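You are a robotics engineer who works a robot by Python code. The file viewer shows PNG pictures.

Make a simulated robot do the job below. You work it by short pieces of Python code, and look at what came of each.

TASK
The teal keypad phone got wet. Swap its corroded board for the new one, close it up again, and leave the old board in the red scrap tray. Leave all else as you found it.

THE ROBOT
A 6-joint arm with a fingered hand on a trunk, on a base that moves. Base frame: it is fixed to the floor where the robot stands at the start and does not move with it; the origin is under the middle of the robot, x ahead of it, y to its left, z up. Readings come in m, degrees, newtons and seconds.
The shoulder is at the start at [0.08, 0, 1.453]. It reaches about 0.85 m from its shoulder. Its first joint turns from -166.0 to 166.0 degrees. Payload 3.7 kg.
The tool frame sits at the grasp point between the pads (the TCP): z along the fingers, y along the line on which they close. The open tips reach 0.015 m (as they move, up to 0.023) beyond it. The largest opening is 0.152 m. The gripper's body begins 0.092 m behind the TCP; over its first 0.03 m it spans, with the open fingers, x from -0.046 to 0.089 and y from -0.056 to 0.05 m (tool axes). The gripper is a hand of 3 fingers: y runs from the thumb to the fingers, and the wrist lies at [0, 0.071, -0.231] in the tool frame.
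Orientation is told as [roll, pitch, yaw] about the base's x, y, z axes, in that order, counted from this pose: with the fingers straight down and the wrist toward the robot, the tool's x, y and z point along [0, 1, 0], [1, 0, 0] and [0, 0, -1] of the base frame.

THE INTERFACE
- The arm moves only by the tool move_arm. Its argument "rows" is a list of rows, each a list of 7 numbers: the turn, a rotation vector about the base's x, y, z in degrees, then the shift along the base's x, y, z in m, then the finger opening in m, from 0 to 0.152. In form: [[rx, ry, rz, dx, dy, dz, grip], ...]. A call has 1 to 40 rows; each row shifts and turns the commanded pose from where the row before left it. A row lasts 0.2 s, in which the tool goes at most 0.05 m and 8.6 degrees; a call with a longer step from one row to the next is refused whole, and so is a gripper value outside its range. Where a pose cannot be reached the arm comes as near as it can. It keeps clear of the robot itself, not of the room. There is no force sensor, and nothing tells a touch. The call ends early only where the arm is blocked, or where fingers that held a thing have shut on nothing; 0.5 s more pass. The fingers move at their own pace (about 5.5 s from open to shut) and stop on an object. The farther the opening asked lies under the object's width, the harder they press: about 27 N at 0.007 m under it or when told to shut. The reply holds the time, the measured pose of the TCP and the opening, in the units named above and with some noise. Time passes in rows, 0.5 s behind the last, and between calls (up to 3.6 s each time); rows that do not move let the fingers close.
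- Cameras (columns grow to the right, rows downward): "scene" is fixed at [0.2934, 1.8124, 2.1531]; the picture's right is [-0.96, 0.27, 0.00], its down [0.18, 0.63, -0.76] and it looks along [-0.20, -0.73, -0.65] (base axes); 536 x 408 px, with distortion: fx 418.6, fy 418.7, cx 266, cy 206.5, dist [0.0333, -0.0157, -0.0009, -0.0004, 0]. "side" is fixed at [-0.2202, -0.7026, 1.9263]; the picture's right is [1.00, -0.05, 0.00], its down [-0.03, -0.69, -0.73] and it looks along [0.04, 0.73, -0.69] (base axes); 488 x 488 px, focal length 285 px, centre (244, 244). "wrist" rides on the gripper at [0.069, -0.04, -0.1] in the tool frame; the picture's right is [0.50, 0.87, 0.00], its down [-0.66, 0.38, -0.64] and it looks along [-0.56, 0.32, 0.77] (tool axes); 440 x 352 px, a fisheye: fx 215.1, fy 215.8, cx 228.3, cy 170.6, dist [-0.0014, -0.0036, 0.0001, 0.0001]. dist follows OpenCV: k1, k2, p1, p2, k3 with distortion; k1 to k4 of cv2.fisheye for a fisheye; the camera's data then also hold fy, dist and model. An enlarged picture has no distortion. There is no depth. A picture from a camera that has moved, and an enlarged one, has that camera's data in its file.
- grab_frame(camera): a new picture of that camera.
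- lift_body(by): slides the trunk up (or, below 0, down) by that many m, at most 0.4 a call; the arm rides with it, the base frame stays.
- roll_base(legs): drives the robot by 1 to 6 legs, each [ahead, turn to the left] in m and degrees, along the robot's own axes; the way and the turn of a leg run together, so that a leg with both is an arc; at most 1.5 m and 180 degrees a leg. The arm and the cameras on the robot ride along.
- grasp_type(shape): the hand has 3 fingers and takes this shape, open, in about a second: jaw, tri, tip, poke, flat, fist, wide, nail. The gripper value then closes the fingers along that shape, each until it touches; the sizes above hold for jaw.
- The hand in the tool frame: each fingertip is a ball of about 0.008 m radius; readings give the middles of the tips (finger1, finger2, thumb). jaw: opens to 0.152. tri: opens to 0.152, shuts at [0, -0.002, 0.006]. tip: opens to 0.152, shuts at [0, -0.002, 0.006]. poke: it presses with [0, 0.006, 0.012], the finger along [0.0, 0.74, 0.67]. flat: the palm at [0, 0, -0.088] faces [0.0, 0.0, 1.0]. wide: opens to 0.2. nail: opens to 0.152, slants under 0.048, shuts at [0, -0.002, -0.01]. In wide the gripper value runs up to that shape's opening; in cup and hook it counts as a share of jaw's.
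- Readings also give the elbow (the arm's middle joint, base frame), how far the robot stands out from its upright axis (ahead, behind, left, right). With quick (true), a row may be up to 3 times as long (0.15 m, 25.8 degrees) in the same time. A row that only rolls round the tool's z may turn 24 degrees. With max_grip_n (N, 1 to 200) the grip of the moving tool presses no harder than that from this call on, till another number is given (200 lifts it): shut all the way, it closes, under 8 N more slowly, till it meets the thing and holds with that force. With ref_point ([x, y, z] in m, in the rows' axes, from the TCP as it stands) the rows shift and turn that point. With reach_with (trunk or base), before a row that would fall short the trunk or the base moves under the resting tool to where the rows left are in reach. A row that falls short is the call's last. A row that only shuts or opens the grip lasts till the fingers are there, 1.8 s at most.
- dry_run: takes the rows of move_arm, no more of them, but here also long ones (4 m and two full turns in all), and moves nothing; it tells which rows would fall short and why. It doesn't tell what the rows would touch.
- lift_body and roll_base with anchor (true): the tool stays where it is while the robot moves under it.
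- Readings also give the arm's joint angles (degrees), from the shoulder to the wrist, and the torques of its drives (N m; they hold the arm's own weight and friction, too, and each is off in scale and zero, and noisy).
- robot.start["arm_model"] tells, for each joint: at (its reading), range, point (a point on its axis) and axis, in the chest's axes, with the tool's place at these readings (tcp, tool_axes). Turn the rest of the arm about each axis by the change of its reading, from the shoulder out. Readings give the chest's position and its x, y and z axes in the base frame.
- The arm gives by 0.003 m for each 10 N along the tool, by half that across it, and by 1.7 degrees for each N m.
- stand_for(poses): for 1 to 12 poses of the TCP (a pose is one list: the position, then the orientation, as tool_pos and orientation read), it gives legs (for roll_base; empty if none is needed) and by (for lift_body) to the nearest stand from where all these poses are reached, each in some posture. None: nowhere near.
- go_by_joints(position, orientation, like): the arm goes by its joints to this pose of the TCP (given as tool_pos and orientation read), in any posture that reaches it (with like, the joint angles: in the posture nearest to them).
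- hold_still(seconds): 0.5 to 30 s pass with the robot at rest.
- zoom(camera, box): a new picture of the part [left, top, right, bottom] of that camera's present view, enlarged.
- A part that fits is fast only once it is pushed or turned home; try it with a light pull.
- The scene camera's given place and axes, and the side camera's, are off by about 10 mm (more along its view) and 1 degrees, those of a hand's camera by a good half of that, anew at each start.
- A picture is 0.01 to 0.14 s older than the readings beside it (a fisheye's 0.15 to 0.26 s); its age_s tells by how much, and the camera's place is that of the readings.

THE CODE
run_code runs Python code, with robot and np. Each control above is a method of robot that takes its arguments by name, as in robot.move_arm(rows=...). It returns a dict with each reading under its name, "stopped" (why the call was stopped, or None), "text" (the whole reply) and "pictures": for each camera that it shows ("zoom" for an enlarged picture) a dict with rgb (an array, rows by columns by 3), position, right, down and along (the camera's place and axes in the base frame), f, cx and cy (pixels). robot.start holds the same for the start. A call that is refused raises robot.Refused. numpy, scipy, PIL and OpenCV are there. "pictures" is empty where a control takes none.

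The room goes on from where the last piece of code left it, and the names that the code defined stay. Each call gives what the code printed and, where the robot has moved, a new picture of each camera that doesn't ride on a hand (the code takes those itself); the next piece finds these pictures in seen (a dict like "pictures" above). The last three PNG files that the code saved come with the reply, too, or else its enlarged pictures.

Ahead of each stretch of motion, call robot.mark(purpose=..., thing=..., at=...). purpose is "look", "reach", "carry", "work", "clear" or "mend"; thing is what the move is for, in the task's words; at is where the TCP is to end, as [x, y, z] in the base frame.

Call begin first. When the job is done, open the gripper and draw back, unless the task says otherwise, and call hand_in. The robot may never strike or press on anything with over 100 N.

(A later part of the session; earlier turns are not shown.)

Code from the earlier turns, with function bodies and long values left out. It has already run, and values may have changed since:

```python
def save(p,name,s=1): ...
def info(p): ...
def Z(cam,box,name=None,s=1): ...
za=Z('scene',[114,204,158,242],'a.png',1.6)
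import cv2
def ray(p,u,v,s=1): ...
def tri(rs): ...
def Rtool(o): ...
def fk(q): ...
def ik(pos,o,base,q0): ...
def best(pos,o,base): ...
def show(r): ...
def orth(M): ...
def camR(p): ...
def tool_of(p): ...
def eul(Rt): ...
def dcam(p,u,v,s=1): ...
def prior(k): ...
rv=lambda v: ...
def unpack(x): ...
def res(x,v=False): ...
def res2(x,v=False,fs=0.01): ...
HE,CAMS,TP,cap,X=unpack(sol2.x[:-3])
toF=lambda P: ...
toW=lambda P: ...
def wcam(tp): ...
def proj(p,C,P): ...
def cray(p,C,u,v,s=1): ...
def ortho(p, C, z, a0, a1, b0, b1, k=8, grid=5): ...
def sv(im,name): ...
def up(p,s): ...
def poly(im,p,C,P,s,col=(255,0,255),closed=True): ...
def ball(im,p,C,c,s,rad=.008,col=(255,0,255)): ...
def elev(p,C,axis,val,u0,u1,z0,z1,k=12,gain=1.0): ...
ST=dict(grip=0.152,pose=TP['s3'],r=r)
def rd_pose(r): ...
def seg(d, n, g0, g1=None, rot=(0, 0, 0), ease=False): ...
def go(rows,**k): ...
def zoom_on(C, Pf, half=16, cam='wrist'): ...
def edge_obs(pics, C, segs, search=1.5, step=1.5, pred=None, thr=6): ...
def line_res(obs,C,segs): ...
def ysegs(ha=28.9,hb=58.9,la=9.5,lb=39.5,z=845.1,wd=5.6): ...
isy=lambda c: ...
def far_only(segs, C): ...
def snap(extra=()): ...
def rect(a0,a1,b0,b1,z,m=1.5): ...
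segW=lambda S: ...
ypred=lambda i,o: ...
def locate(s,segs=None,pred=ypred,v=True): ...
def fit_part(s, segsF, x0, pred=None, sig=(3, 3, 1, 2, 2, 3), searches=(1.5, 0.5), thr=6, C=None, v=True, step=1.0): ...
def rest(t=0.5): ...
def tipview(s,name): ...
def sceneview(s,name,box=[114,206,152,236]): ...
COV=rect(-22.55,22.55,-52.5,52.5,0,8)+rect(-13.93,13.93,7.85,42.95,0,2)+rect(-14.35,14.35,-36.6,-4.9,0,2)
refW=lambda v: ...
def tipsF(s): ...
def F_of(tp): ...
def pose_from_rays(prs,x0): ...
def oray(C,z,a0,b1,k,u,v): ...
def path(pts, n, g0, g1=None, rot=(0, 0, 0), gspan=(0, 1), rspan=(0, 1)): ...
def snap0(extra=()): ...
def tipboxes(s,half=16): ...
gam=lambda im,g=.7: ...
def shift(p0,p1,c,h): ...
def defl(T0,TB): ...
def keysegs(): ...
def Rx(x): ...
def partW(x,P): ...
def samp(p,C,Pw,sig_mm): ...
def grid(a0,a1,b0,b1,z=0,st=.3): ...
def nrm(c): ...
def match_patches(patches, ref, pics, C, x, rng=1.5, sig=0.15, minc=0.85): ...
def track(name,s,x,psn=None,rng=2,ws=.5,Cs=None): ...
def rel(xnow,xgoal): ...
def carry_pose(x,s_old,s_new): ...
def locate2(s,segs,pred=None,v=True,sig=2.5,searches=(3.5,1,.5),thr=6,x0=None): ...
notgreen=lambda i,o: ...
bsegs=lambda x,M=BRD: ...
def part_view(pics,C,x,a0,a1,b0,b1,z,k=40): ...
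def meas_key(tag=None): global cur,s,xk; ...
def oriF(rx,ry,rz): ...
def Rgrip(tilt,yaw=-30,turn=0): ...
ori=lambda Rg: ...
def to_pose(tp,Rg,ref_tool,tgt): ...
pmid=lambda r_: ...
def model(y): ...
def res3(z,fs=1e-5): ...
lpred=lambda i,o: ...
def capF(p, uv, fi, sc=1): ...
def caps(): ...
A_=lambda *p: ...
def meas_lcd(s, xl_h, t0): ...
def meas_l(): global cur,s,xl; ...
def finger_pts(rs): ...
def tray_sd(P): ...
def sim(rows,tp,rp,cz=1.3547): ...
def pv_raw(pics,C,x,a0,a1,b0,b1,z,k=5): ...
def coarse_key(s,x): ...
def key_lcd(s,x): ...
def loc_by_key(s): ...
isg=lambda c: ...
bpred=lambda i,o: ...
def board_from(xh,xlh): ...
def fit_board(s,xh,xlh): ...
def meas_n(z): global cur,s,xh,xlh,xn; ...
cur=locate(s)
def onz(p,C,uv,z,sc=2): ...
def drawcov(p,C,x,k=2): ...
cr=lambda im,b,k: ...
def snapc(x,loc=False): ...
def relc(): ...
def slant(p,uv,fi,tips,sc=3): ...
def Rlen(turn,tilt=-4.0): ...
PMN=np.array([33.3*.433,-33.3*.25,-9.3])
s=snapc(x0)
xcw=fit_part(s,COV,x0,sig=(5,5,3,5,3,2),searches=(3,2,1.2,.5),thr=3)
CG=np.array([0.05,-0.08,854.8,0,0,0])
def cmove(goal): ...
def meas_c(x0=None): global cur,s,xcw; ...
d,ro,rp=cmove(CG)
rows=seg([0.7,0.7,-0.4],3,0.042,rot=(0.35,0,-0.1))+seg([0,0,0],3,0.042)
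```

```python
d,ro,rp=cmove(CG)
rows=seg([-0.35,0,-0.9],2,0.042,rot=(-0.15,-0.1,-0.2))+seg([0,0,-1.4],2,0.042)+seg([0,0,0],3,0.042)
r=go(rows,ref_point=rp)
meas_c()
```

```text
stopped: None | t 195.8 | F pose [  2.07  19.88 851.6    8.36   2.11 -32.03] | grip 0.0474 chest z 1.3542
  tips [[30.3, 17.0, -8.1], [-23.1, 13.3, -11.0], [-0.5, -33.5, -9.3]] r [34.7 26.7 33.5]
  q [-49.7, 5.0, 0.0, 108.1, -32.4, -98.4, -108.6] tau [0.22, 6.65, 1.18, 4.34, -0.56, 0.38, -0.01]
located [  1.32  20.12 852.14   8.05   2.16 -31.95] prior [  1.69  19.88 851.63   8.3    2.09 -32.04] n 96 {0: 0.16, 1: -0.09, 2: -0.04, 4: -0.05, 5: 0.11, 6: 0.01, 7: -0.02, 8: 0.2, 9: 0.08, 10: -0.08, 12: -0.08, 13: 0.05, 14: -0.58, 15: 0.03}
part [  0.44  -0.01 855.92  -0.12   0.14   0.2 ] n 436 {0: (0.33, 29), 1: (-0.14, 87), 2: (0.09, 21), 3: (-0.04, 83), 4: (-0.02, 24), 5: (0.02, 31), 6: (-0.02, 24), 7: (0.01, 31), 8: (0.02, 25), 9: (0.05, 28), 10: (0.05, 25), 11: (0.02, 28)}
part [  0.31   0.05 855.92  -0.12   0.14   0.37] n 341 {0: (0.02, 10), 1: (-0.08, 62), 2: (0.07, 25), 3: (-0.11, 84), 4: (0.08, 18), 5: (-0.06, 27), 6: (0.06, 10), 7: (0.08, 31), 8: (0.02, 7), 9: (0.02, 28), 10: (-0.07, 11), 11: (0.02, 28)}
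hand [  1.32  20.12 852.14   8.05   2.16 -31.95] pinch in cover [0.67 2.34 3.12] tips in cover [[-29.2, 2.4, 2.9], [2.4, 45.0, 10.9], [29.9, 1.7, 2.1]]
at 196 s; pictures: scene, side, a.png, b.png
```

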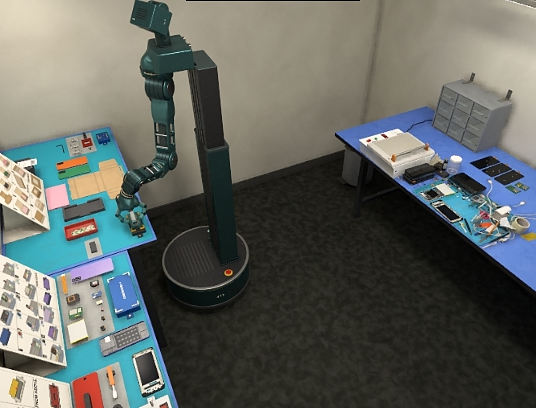

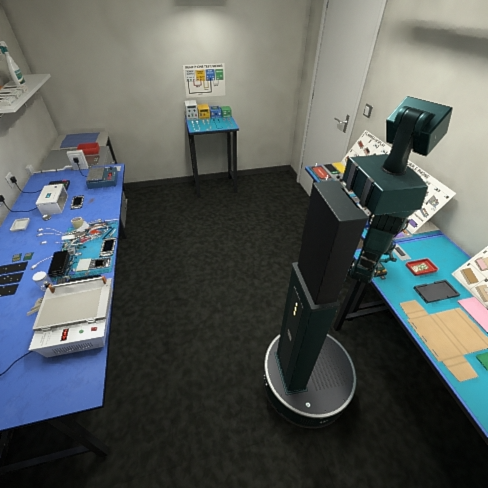

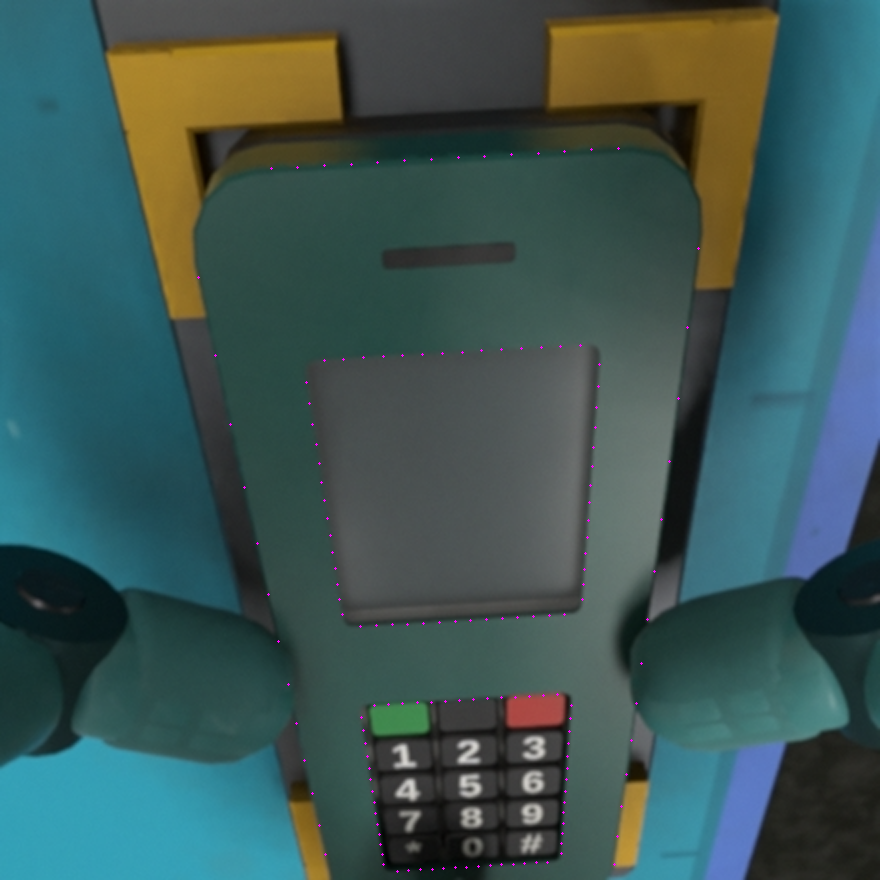

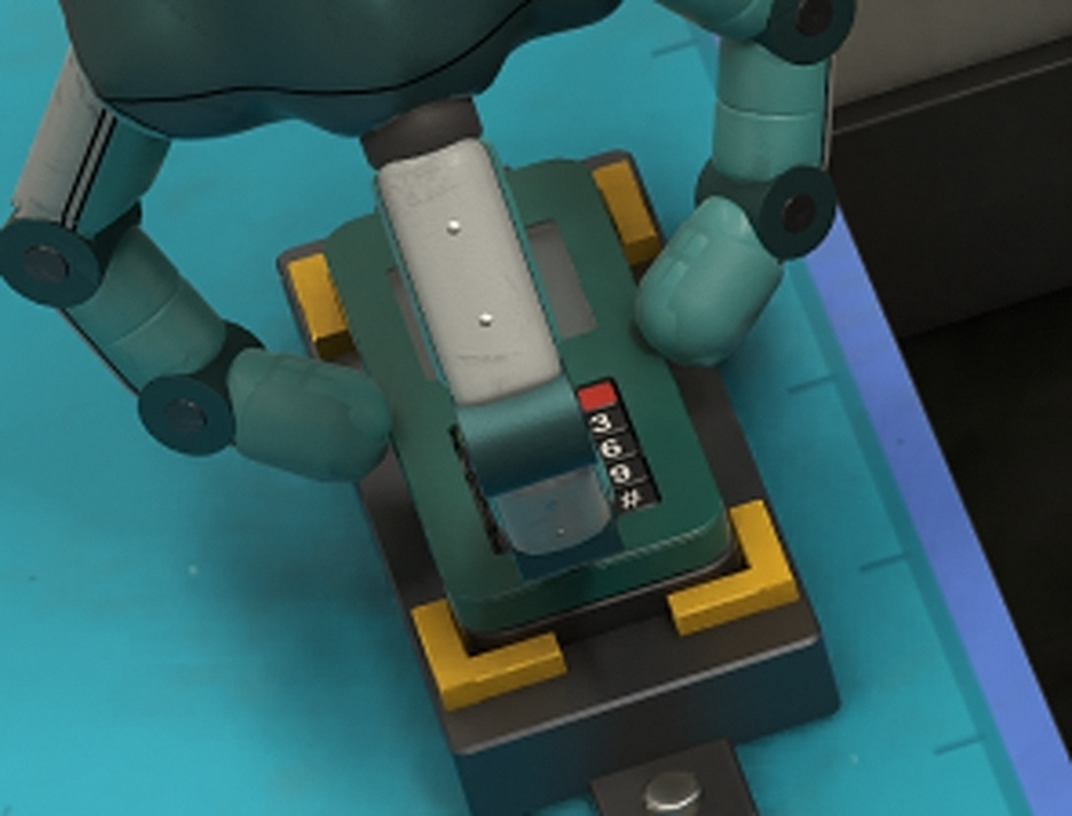

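```python
robot.mark(purpose='work',thing='front cover of the phone',at=toW([0.001,0.020,0.850]).tolist())
rows=seg([-0.3,0,-1.2],2,0.042)+seg([0,0,-1.8],2,0.042)+seg([0,0,0],3,0.042)
r=go(rows)
meas_c(np.r_[xcw[:2],855.4,xcw[3:]])
```

```text
stopped: None | t 197.7 | F pose [  3.49  19.3  850.1    8.09   2.03 -32.1 ] | grip 0.0472 chest z 1.3542
  tips [[30.3, 17.0, -8.1], [-23.1, 13.3, -11.0], [-0.5, -33.5, -9.3]] r [34.7 26.7 33.5]
  q [-49.7, 5.0, 0.0, 107.8, -32.4, -98.2, -108.4] tau [0.34, 5.93, 1.23, 3.94, -0.53, 0.37, -0.01]
located [  0.98  20.07 850.77   7.92   2.1  -31.99] prior [  2.36  20.68 850.     8.17   2.03 -32.05] n 97 {0: 0.17, 1: -0.06, 2: -0.03, 4: -0.09, 5: 0.11, 6: 0.03, 7: -0.04, 8: 0.19, 9: 0.08, 10: -0.04, 12: -0.03, 13: 0.06, 14: -0.58, 15: 0.07}
part [ -0.06  -0.08 854.82  -0.19  -0.17   0.17] n 433 {0: (-0.05, 29), 1: (-0.17, 87), 2: (0.07, 20), 3: (-0.06, 81), 4: (-0.04, 24), 5: (0.03, 31), 6: (-0.03, 24), 7: (0.04, 31), 8: (0.01, 25), 9: (0.17, 28), 10: (0.0, 25), 11: (-0.0, 28)}
part [ -0.09  -0.02 854.82  -0.18  -0.17   0.36] n 332 {0: (-0.04, 15), 1: (-0.04, 62), 2: (0.08, 20), 3: (-0.13, 78), 4: (0.15, 14), 5: (-0.02, 31), 6: (0.12, 7), 7: (0.11, 31), 8: (0.13, 9), 9: (-0.01, 28), 10: (-0.14, 9), 11: (0.03, 28)}
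hand [  0.98  20.07 850.77   7.92   2.1  -31.99] pinch in cover [0.81 2.38 2.89] tips in cover [[-29.1, 2.5, 2.9], [2.5, 44.9, 10.6], [30.1, 1.8, 1.6]]
at 198 s; pictures: scene, side, a.png, b.png
```

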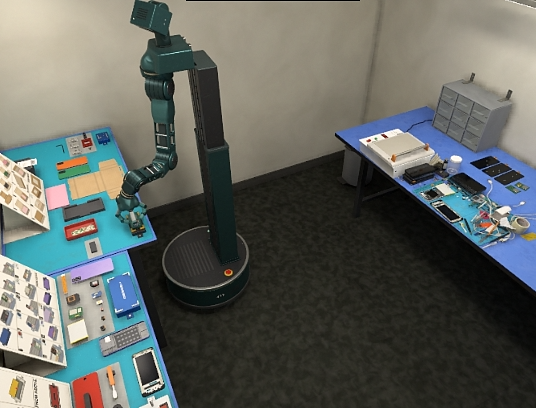

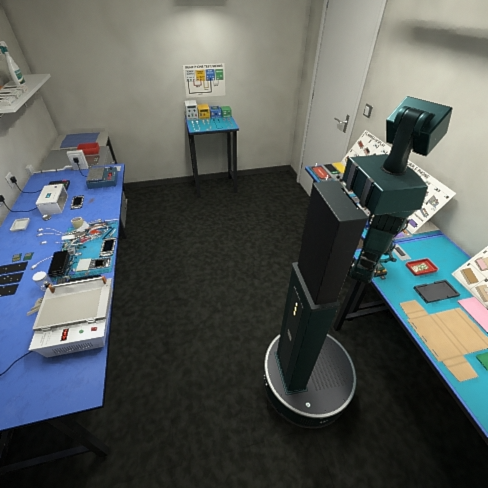

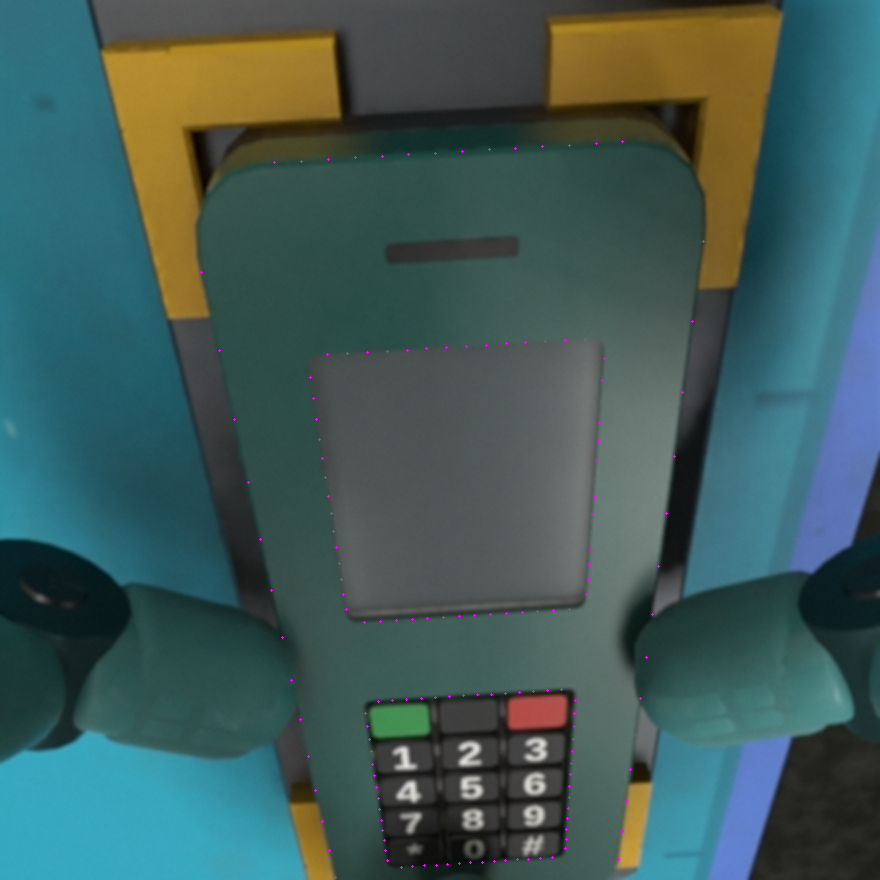

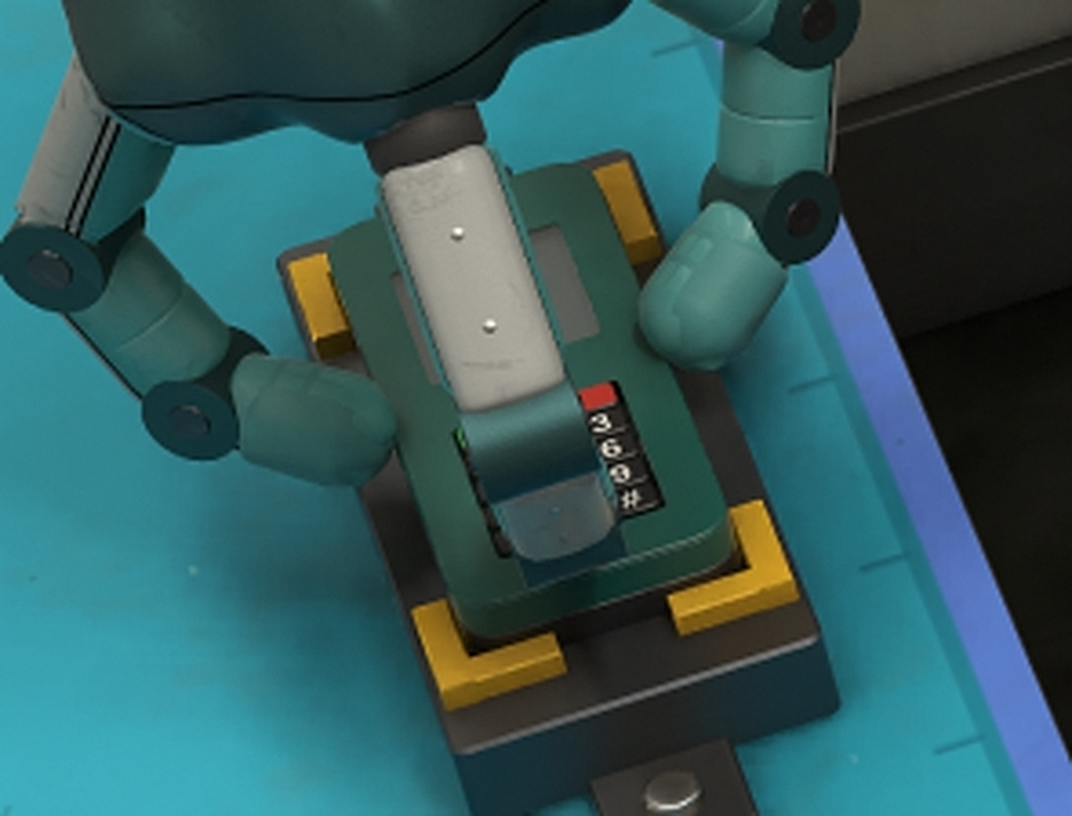

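```python
rows=seg([0,0,-4],4,0.042)+seg([0,0,0],3,0.042)
r=go(rows)
meas_c(CG)
```

```text
stopped: None | t 199.6 | F pose [  1.64  19.76 847.9    7.97   1.62 -32.25] | grip 0.0469 chest z 1.354
  tips [[31.0, 18.6, -9.6], [-23.1, 13.3, -11.0], [-0.3, -32.2, -10.2]] r [36.2 26.7 32.2]
  q [-50.0, 5.0, 0.0, 107.2, -33.0, -97.8, -107.8] tau [0.34, 4.08, 1.21, 2.18, -0.16, 0.28, 0.02]
located [  1.37  20.18 848.81   7.73   1.7  -32.16] prior [  1.84  20.51 848.31   8.01   1.63 -32.28] n 97 {0: 0.19, 1: -0.03, 2: -0.04, 4: -0.07, 5: 0.11, 6: 0.01, 7: -0.03, 8: 0.22, 9: 0.09, 10: -0.09, 12: -0.05, 13: 0.05, 14: -0.56, 15: 0.06}
part [ -0.03  -0.08 854.79  -0.13  -0.24   0.14] n 430 {0: (-0.05, 29), 1: (-0.16, 86), 2: (0.09, 17), 3: (-0.01, 82), 4: (-0.05, 24), 5: (0.03, 31), 6: (-0.02, 24), 7: (0.04, 31), 8: (0.02, 25), 9: (0.2, 28), 10: (0.0, 25), 11: (0.0, 28)}
part [ -0.1    0.1  854.79  -0.13  -0.24   0.37] n 321 {0: (0.06, 9), 1: (-0.04, 60), 2: (0.09, 14), 3: (-0.14, 82), 4: (0.01, 21), 5: (-0.03, 31), 6: (-0.2, 1), 7: (0.12, 31), 8: (-0.04, 9), 9: (0.0, 28), 10: (-0.07, 7), 11: (0.02, 28)}
hand [  1.37  20.18 848.81   7.73   1.7  -32.16] pinch in cover [1.06 2.52 1.02] tips in cover [[-30.6, 2.7, 2.4], [2.9, 45.2, 8.6], [29.1, 2.2, 0.9]]
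at 200 s; pictures: scene, side, a.png, b.png
```

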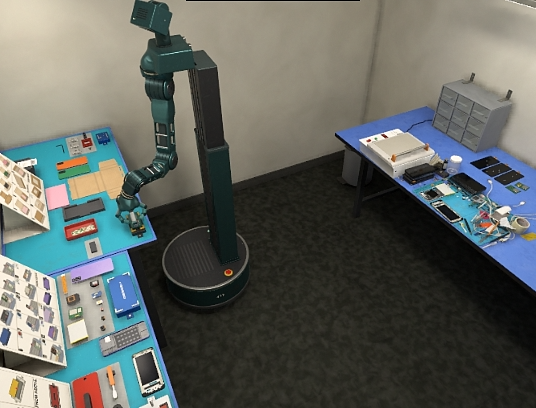

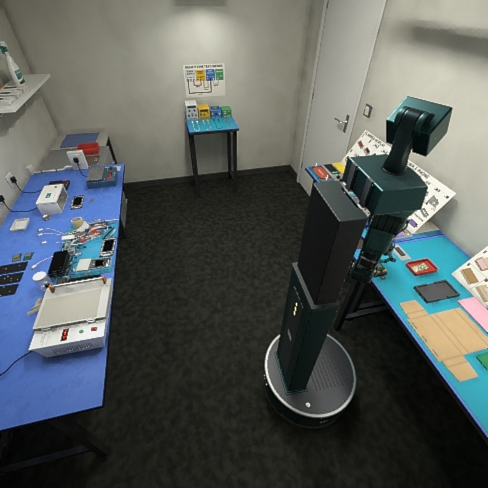

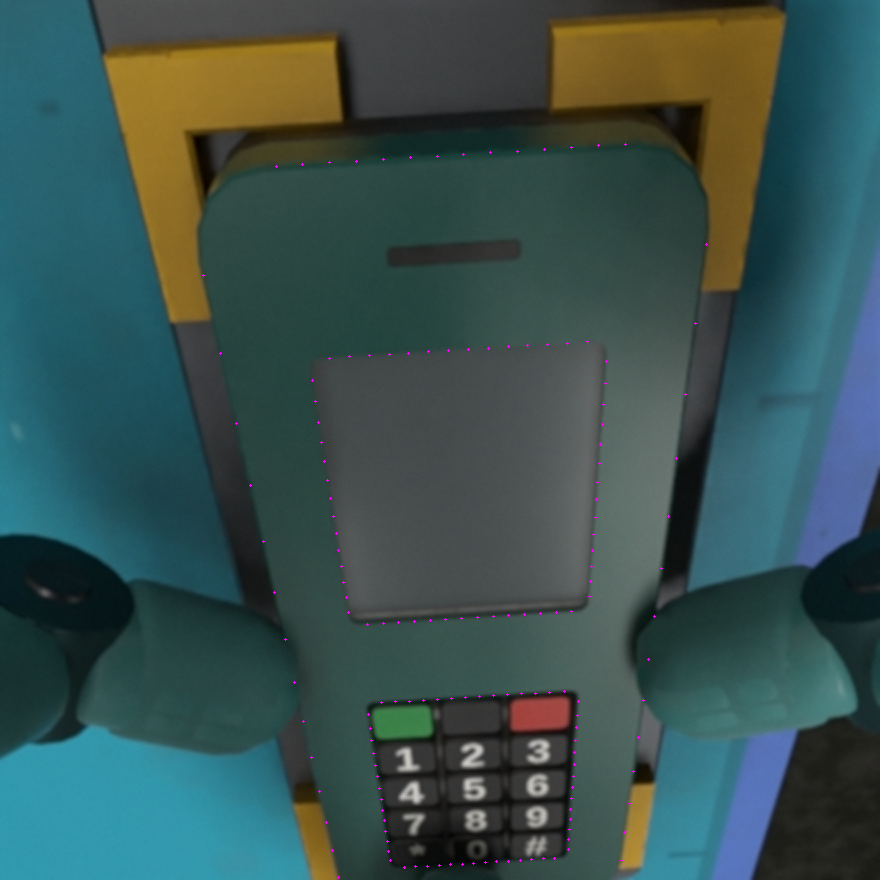

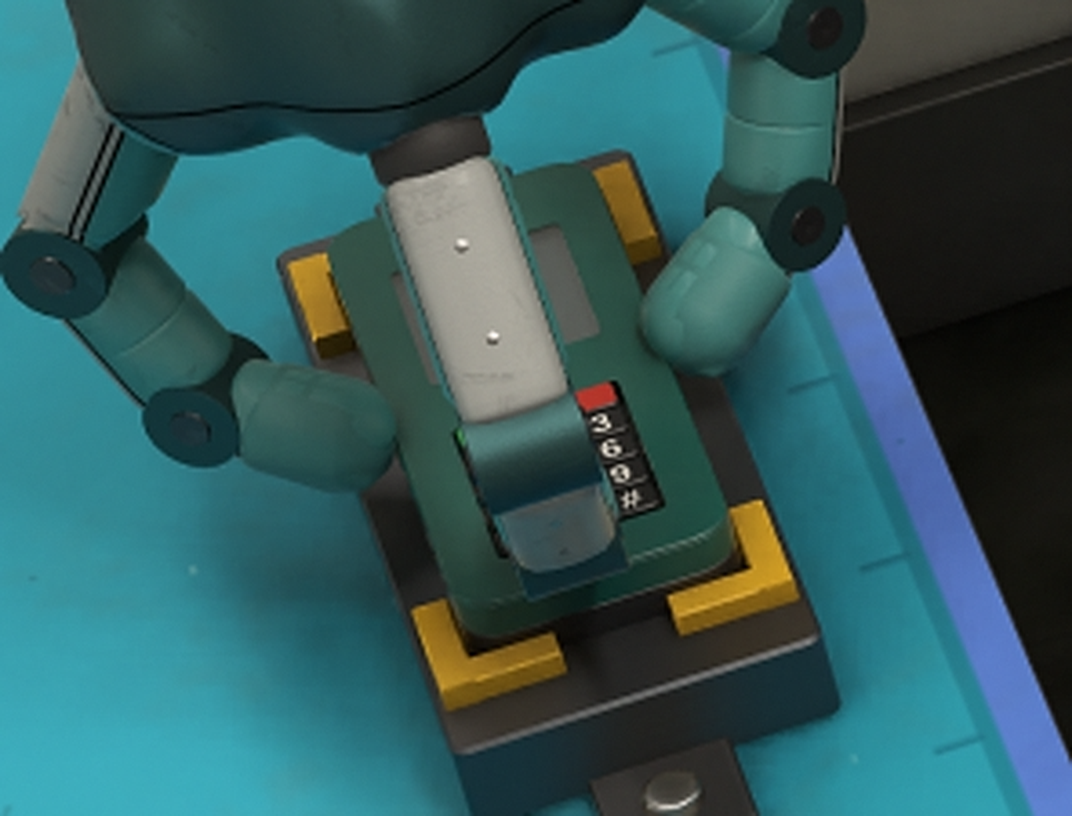

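```python
robot.mark(purpose='work',thing='front cover of the phone',at=toW([0.001,0.020,0.852]).tolist())
rows=seg([0,0,7.0],6,0.042,ease=True)+seg([0,0,0],3,0.042)
r=go(rows)
meas_c(CG+[0,0,.4,0,0,0])
```

```text
stopped: None | t 201.9 | F pose [  2.49  18.37 850.8    8.07   1.8  -32.18] | grip 0.0475 chest z 1.3539
  tips [[29.6, 17.5, -7.5], [-23.1, 13.3, -11.0], [0.0, -33.4, -8.3]] r [34.4 26.7 33.4]
  q [-49.9, 4.8, 0.0, 108.0, -32.7, -98.2, -108.2] tau [0.2, 7.85, 1.16, 5.51, -0.7, 0.61, 0.09]
located [  0.97  20.11 850.88   7.93   1.84 -32.07] prior [  1.58  19.16 850.1    8.2    1.77 -32.15] n 97 {0: 0.2, 1: -0.06, 2: -0.05, 4: -0.02, 5: 0.11, 6: 0.01, 7: 0.0, 8: 0.2, 9: 0.09, 10: -0.07, 12: -0.04, 13: 0.05, 14: -0.57, 15: 0.06}
part [ -0.04  -0.06 854.79  -0.12  -0.17   0.1 ] n 432 {0: (-0.05, 29), 1: (-0.17, 86), 2: (0.08, 21), 3: (0.02, 80), 4: (-0.02, 24), 5: (0.04, 31), 6: (-0.03, 24), 7: (0.03, 31), 8: (0.01, 25), 9: (0.2, 28), 10: (0.01, 25), 11: (0.0, 28)}
part [ -0.08   0.09 854.79  -0.12  -0.17   0.31] n 339 {0: (-0.08, 10), 1: (-0.01, 66), 2: (0.13, 21), 3: (-0.11, 80), 4: (0.13, 17), 5: (-0.01, 31), 6: (-0.12, 8), 7: (0.08, 31), 8: (-0.0, 9), 9: (-0.0, 28), 10: (-0.11, 10), 11: (0.02, 28)}
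hand [  0.97  20.11 850.88   7.93   1.84 -32.07] pinch in cover [0.72 2.41 3.02] tips in cover [[-29.3, 3.4, 2.4], [2.4, 45.0, 10.7], [29.5, 1.5, 0.8]]
at 202 s; pictures: scene, side, a.png, b.png
```

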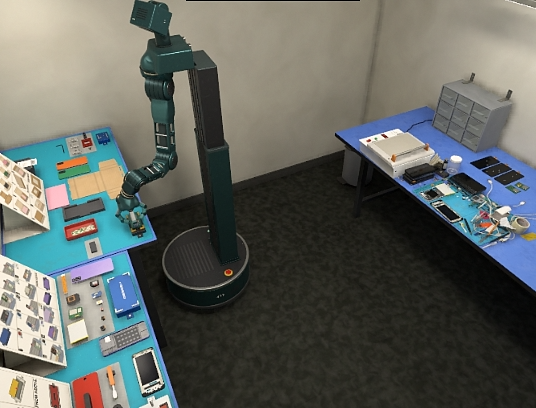

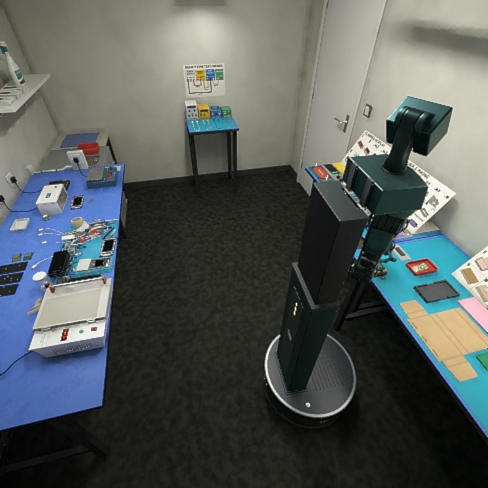

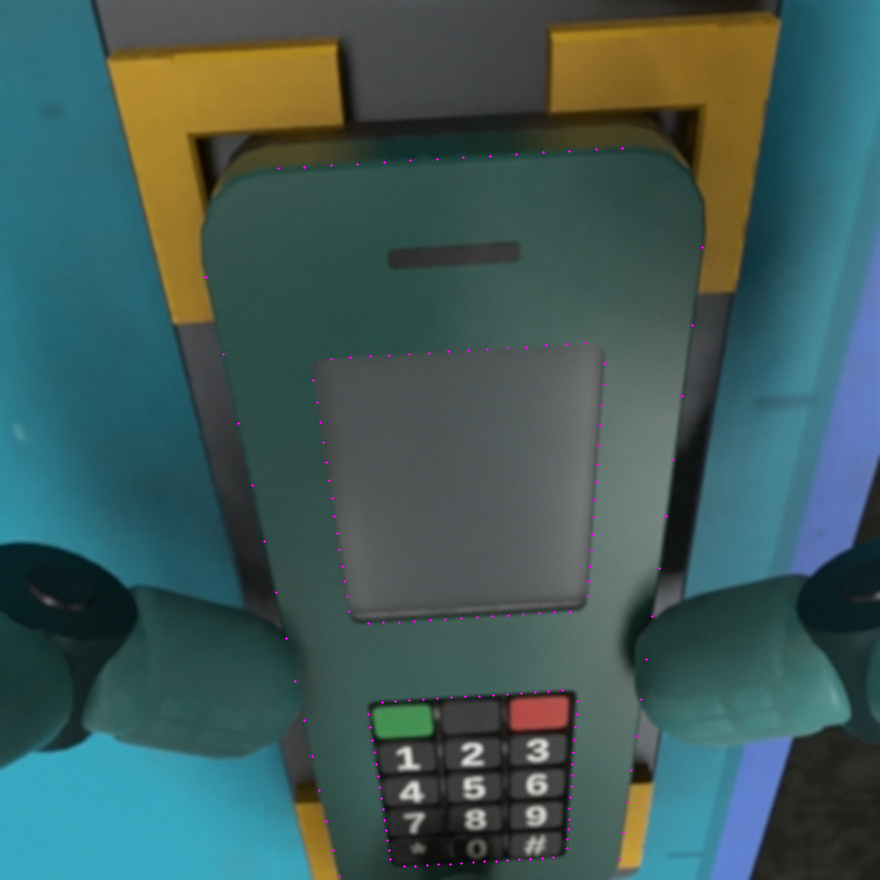

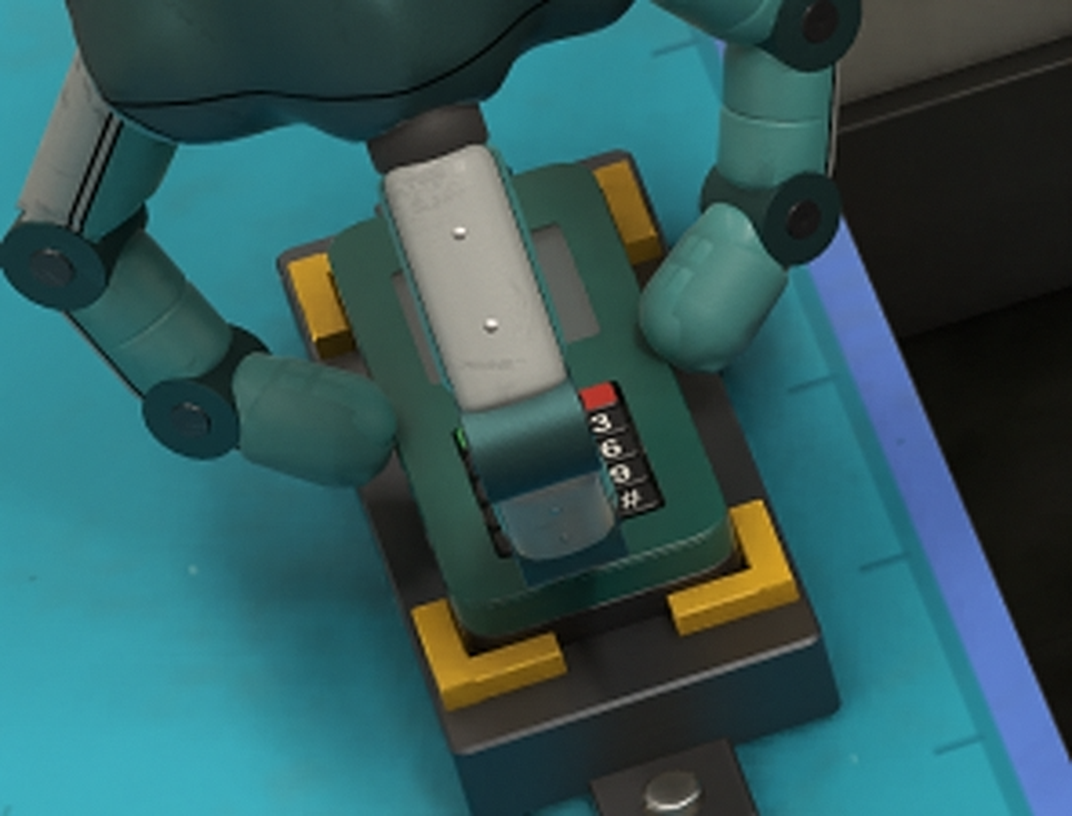

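```python
robot.mark(purpose='clear',thing='front cover of the phone',at=toW([0.03,-0.07,0.97]).tolist())
rp=(s['pose'][1]@PMN/1000).tolist()
rows=seg([0,0,-1.0],2,0.050,0.053,rot=(1,0,0))+seg([0,0,0.3],3,0.056,0.056,rot=(2,0,0))+seg([0,0,5],3,0.056,0.060)
d,ro,_=to_pose(s['pose'],Rgrip(0,-15),PMN,[0,0,0])
up_=path([[0,0,22],[8,-25,70],[30,-80,115]],14,0.060,0.14,rot=ro-np.array([3,0,0]),gspan=(.15,1),rspan=(.2,1))
sim(rows+up_,s['pose'],rp)
print(robot.dry_run(rows=[[float(v) for v in x] for x in rows+up_])['text'][:600])
```

```text
margin 6.1 err 0.0 end q [ -39.    9.    0.  131.  -32. -109. -148.] [ 26.3 -61.6 967.8  -0.1   0.4 -15. ] max turn 2.354690624337007
every row is in reach
fingertips at the last pose, as now bent (base frame): [[0.546, 0.199, 0.979], [0.554, 0.251, 0.983], [0.598, 0.225, 0.979]]
at 202 s; pictures: scene, side
```

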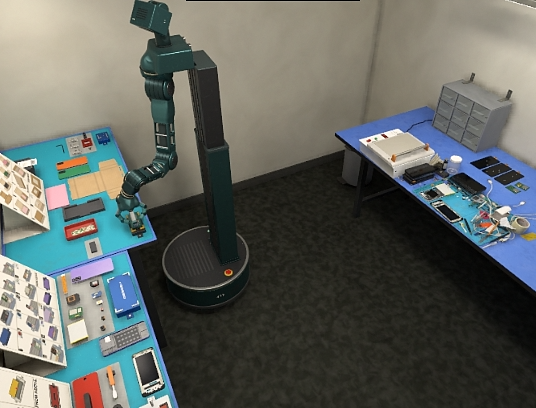

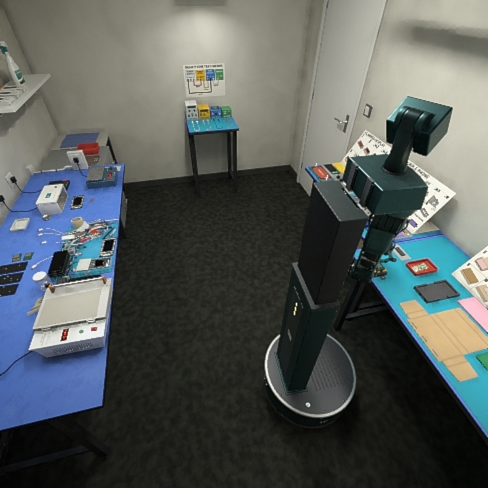

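```python
robot.mark(purpose='clear',thing='front cover of the phone',at=toW([0.056,-0.05,0.968]).tolist())
rows=seg([0,0,-1.0],2,0.050,0.053,rot=(1,0,0))+seg([0,0,0.3],2,0.057,0.057,rot=(2,0,0))
r=go(rows,ref_point=rp)
ft=np.array(r['fingertips'])*1000; rr=np.hypot(ft[:,0],ft[:,1])
if (rr[0]+rr[2])/2>35.4:
    up_=path([[0,0,8],[0,0,28],[16,-22,72],[60,-70,120]],16,0.059,0.14,rot=ro-np.array([3,0,0]),gspan=(.2,1),rspan=(.25,1))+seg([0,0,0],2,0.14)
    sim(up_,ST['pose'],rp)
    r=go(up_,ref_point=rp,max_grip_n=200)
    pz=Z('scene',[114,204,158,242]); sv(np.hstack([up(za,1),up(pz,1)]),'a.png')
    pc=Z('scene',[126,212,150,234]); save(pc,'b.png',2)
    fit_part(dict(pics=[pz],C=CAMS['scene']),COV,CG,sig=(3,3,.01,.01,.01,2),searches=(.8,.4),thr=3)
    fit_part(dict(pics=[za],C=CAMS['scene']),COV,CG,sig=(3,3,.01,.01,.01,2),searches=(.8,.4),thr=3)
    save(Z('scene',[58,208,124,262]),'c.png',2)
```

```text
stopped: None | t 203.2 | F pose [  2.26  20.86 852.5   10.89   1.83 -32.15] | grip 0.0557 chest z 1.3539
  tips [[32.5, 19.9, -3.5], [-29.7, 17.6, -4.6], [-0.4, -36.2, -4.2]] r [38.1 34.5 36.2]
  q [-48.4, 3.9, 0.0, 109.5, -30.3, -96.7, -108.0] tau [0.01, 6.22, 1.25, 4.56, -0.6, 0.39, 0.04]
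margin 7.9 err 0.0 end q [ -37.   13.    0.  124.  -30. -107. -148.] [ 57.7 -51.3 969.3  -0.1   0.4 -15.1] max turn 2.2005566755901422
stopped: None | t 207.1 | F pose [ 57.2  -51.57 967.6    0.11   0.39 -15.45] | grip 0.1379 chest z 1.3539
  tips [[67.4, 38.9, 6.5], [-68.1, 39.2, 5.6], [0.4, -78.9, 6.6]] r [77.8 78.6 78.9]
  q [-37.0, 13.0, 0.0, 124.7, -30.3, -106.8, -147.8] tau [-0.04, 7.55, 1.1, 3.94, -0.53, 0.63, 0.02]
part [  0.01   0.18 854.8    0.01   0.     0.35] n 406 {0: (0.15, 26), 1: (-0.16, 72), 2: (0.2, 23), 3: (-0.11, 84), 4: (0.02, 23), 5: (0.07, 31), 6: (-0.15, 15), 7: (0.02, 26), 8: (-0.1, 25), 9: (0.04, 28), 10: (-0.04, 25), 11: (0.05, 28)}
part [ -0.     0.23 854.8    0.     0.     0.25] n 391 {0: (0.15, 26), 1: (-0.1, 79), 2: (0.26, 10), 3: (-0.06, 87), 4: (-0.15, 17), 5: (0.08, 26), 6: (-0.17, 16), 7: (0.07, 24), 8: (-0.11, 25), 9: (0.08, 28), 10: (-0.03, 25), 11: (0.06, 28)}
at 207 s; pictures: scene, side, a.png, b.png, c.png
```

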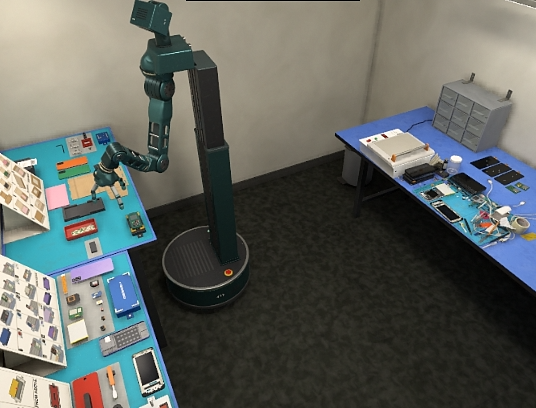

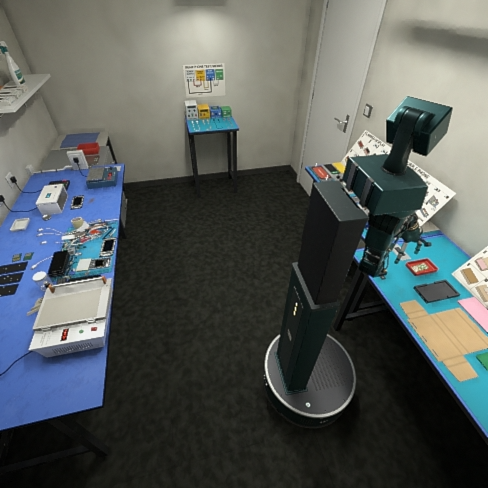

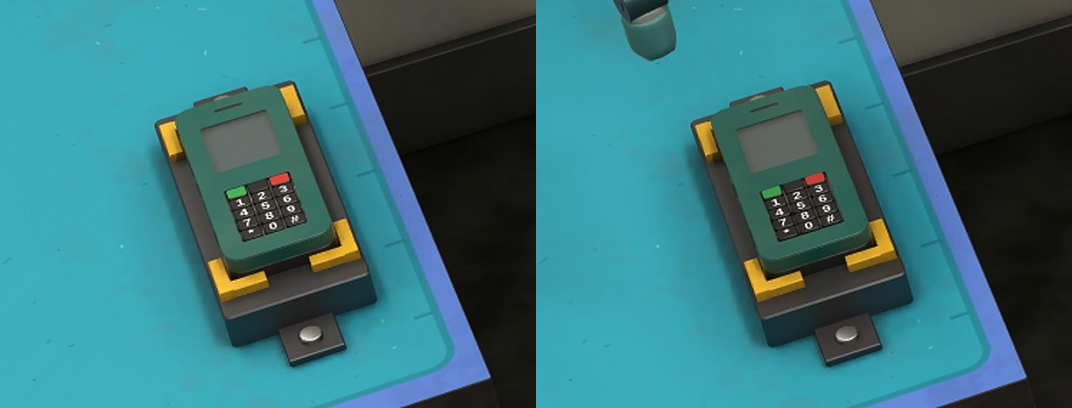

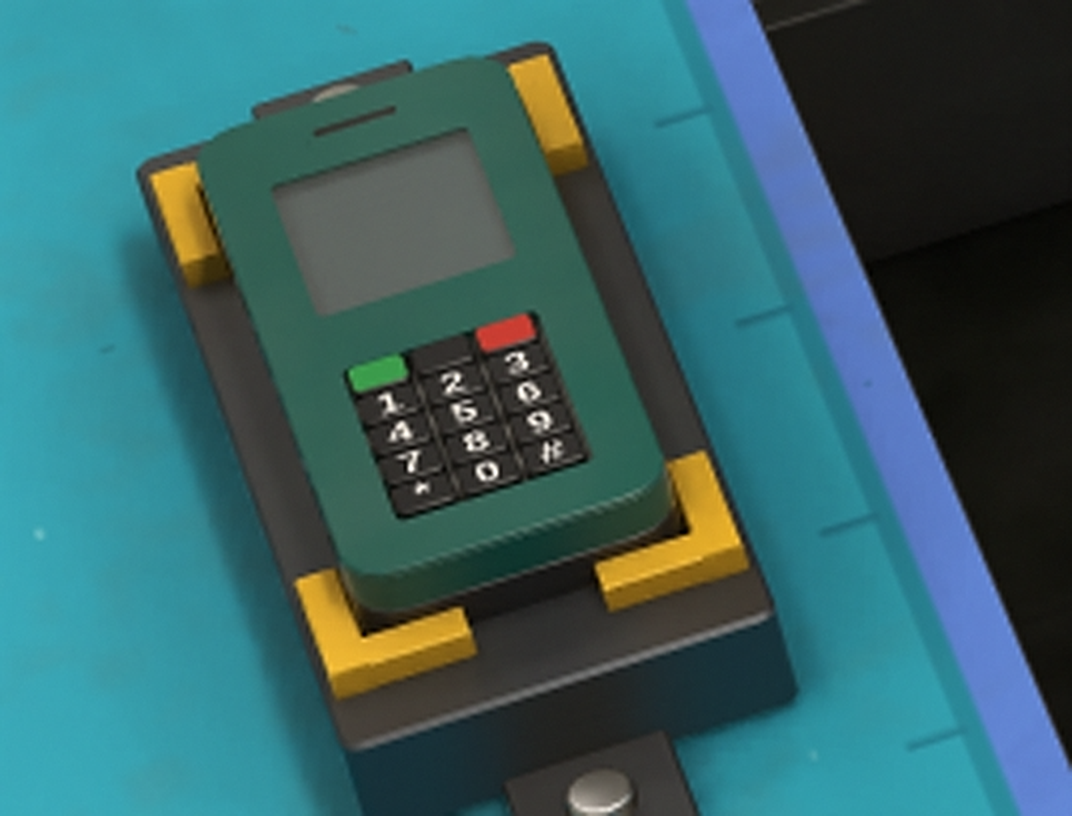

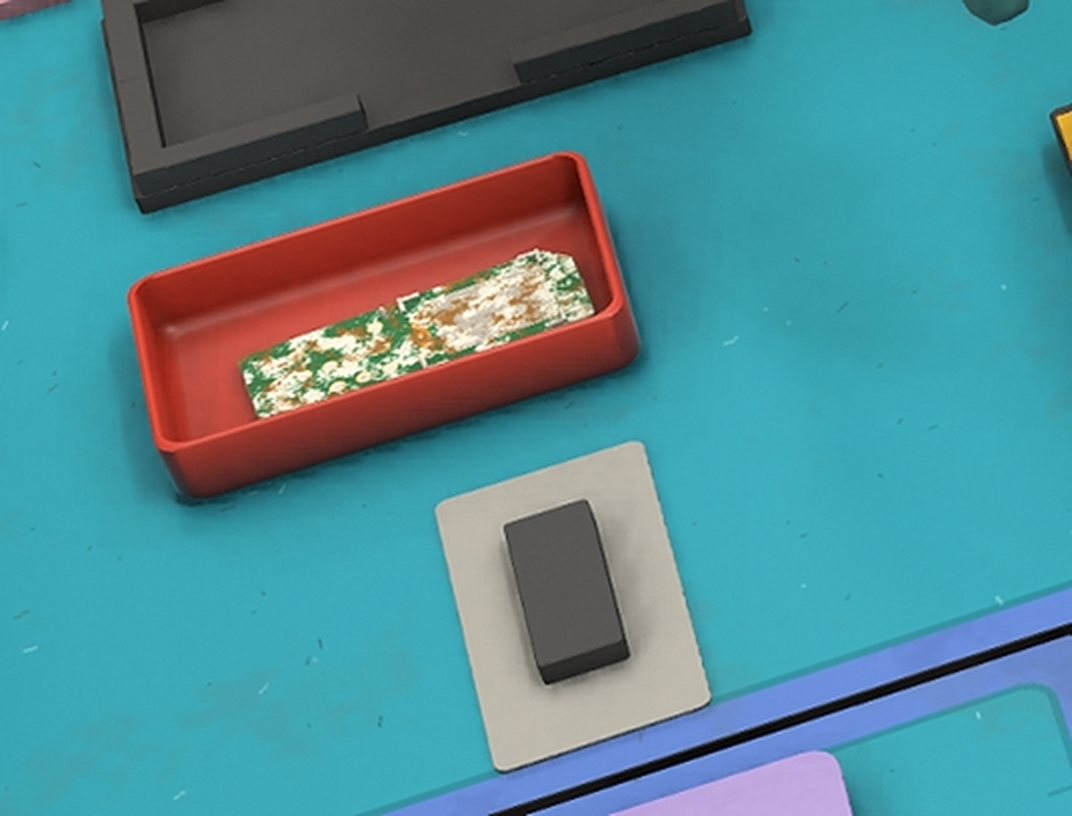

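```python
ims=[]
for cam in ('scene','side'):
    a=robot.start['pictures'][cam]['rgb'].astype(np.float32); b=robot.grab_frame(camera=cam)['pictures'][cam]['rgb'].astype(np.float32)
    b2=b*np.median((a+5)/(b+5),axis=(0,1)); dd=np.abs(cv2.GaussianBlur(a-b2,(0,0),.8)).max(2)
    im=(b*.6).astype(np.uint8); im[dd>28]=(255,0,255); ims.append(cv2.resize(im,None,fx=2,fy=2,interpolation=cv2.INTER_NEAREST))
sv(ims[0],'a.png'); sv(ims[1],'b.png')
```

```text
at 207 s; pictures: a.png, b.png
```

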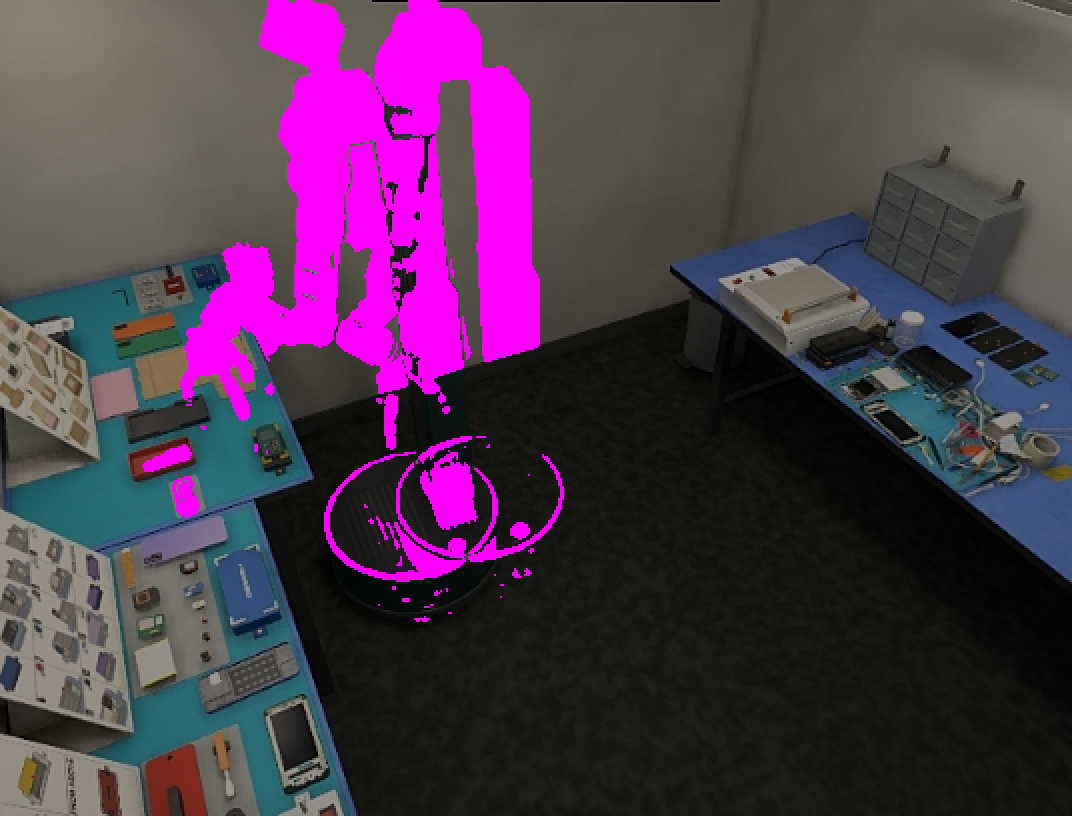

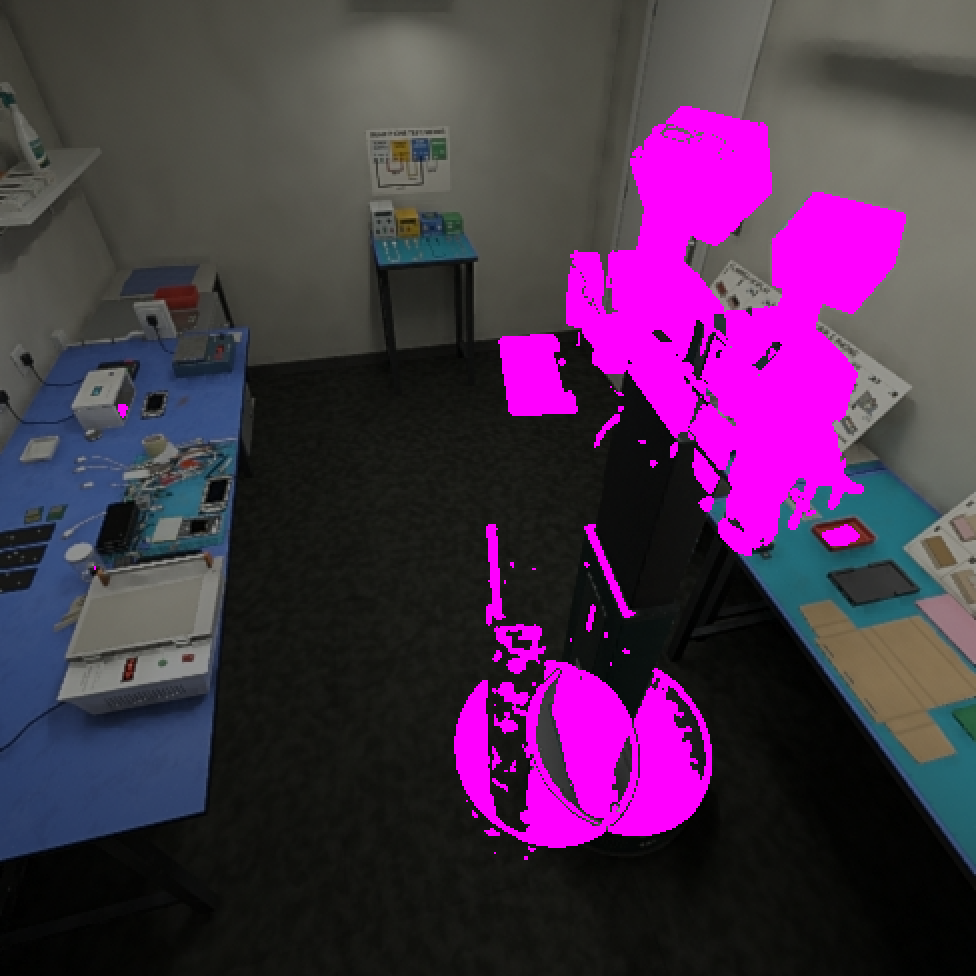

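Request:
hand_in()

```text
Handed in.
```

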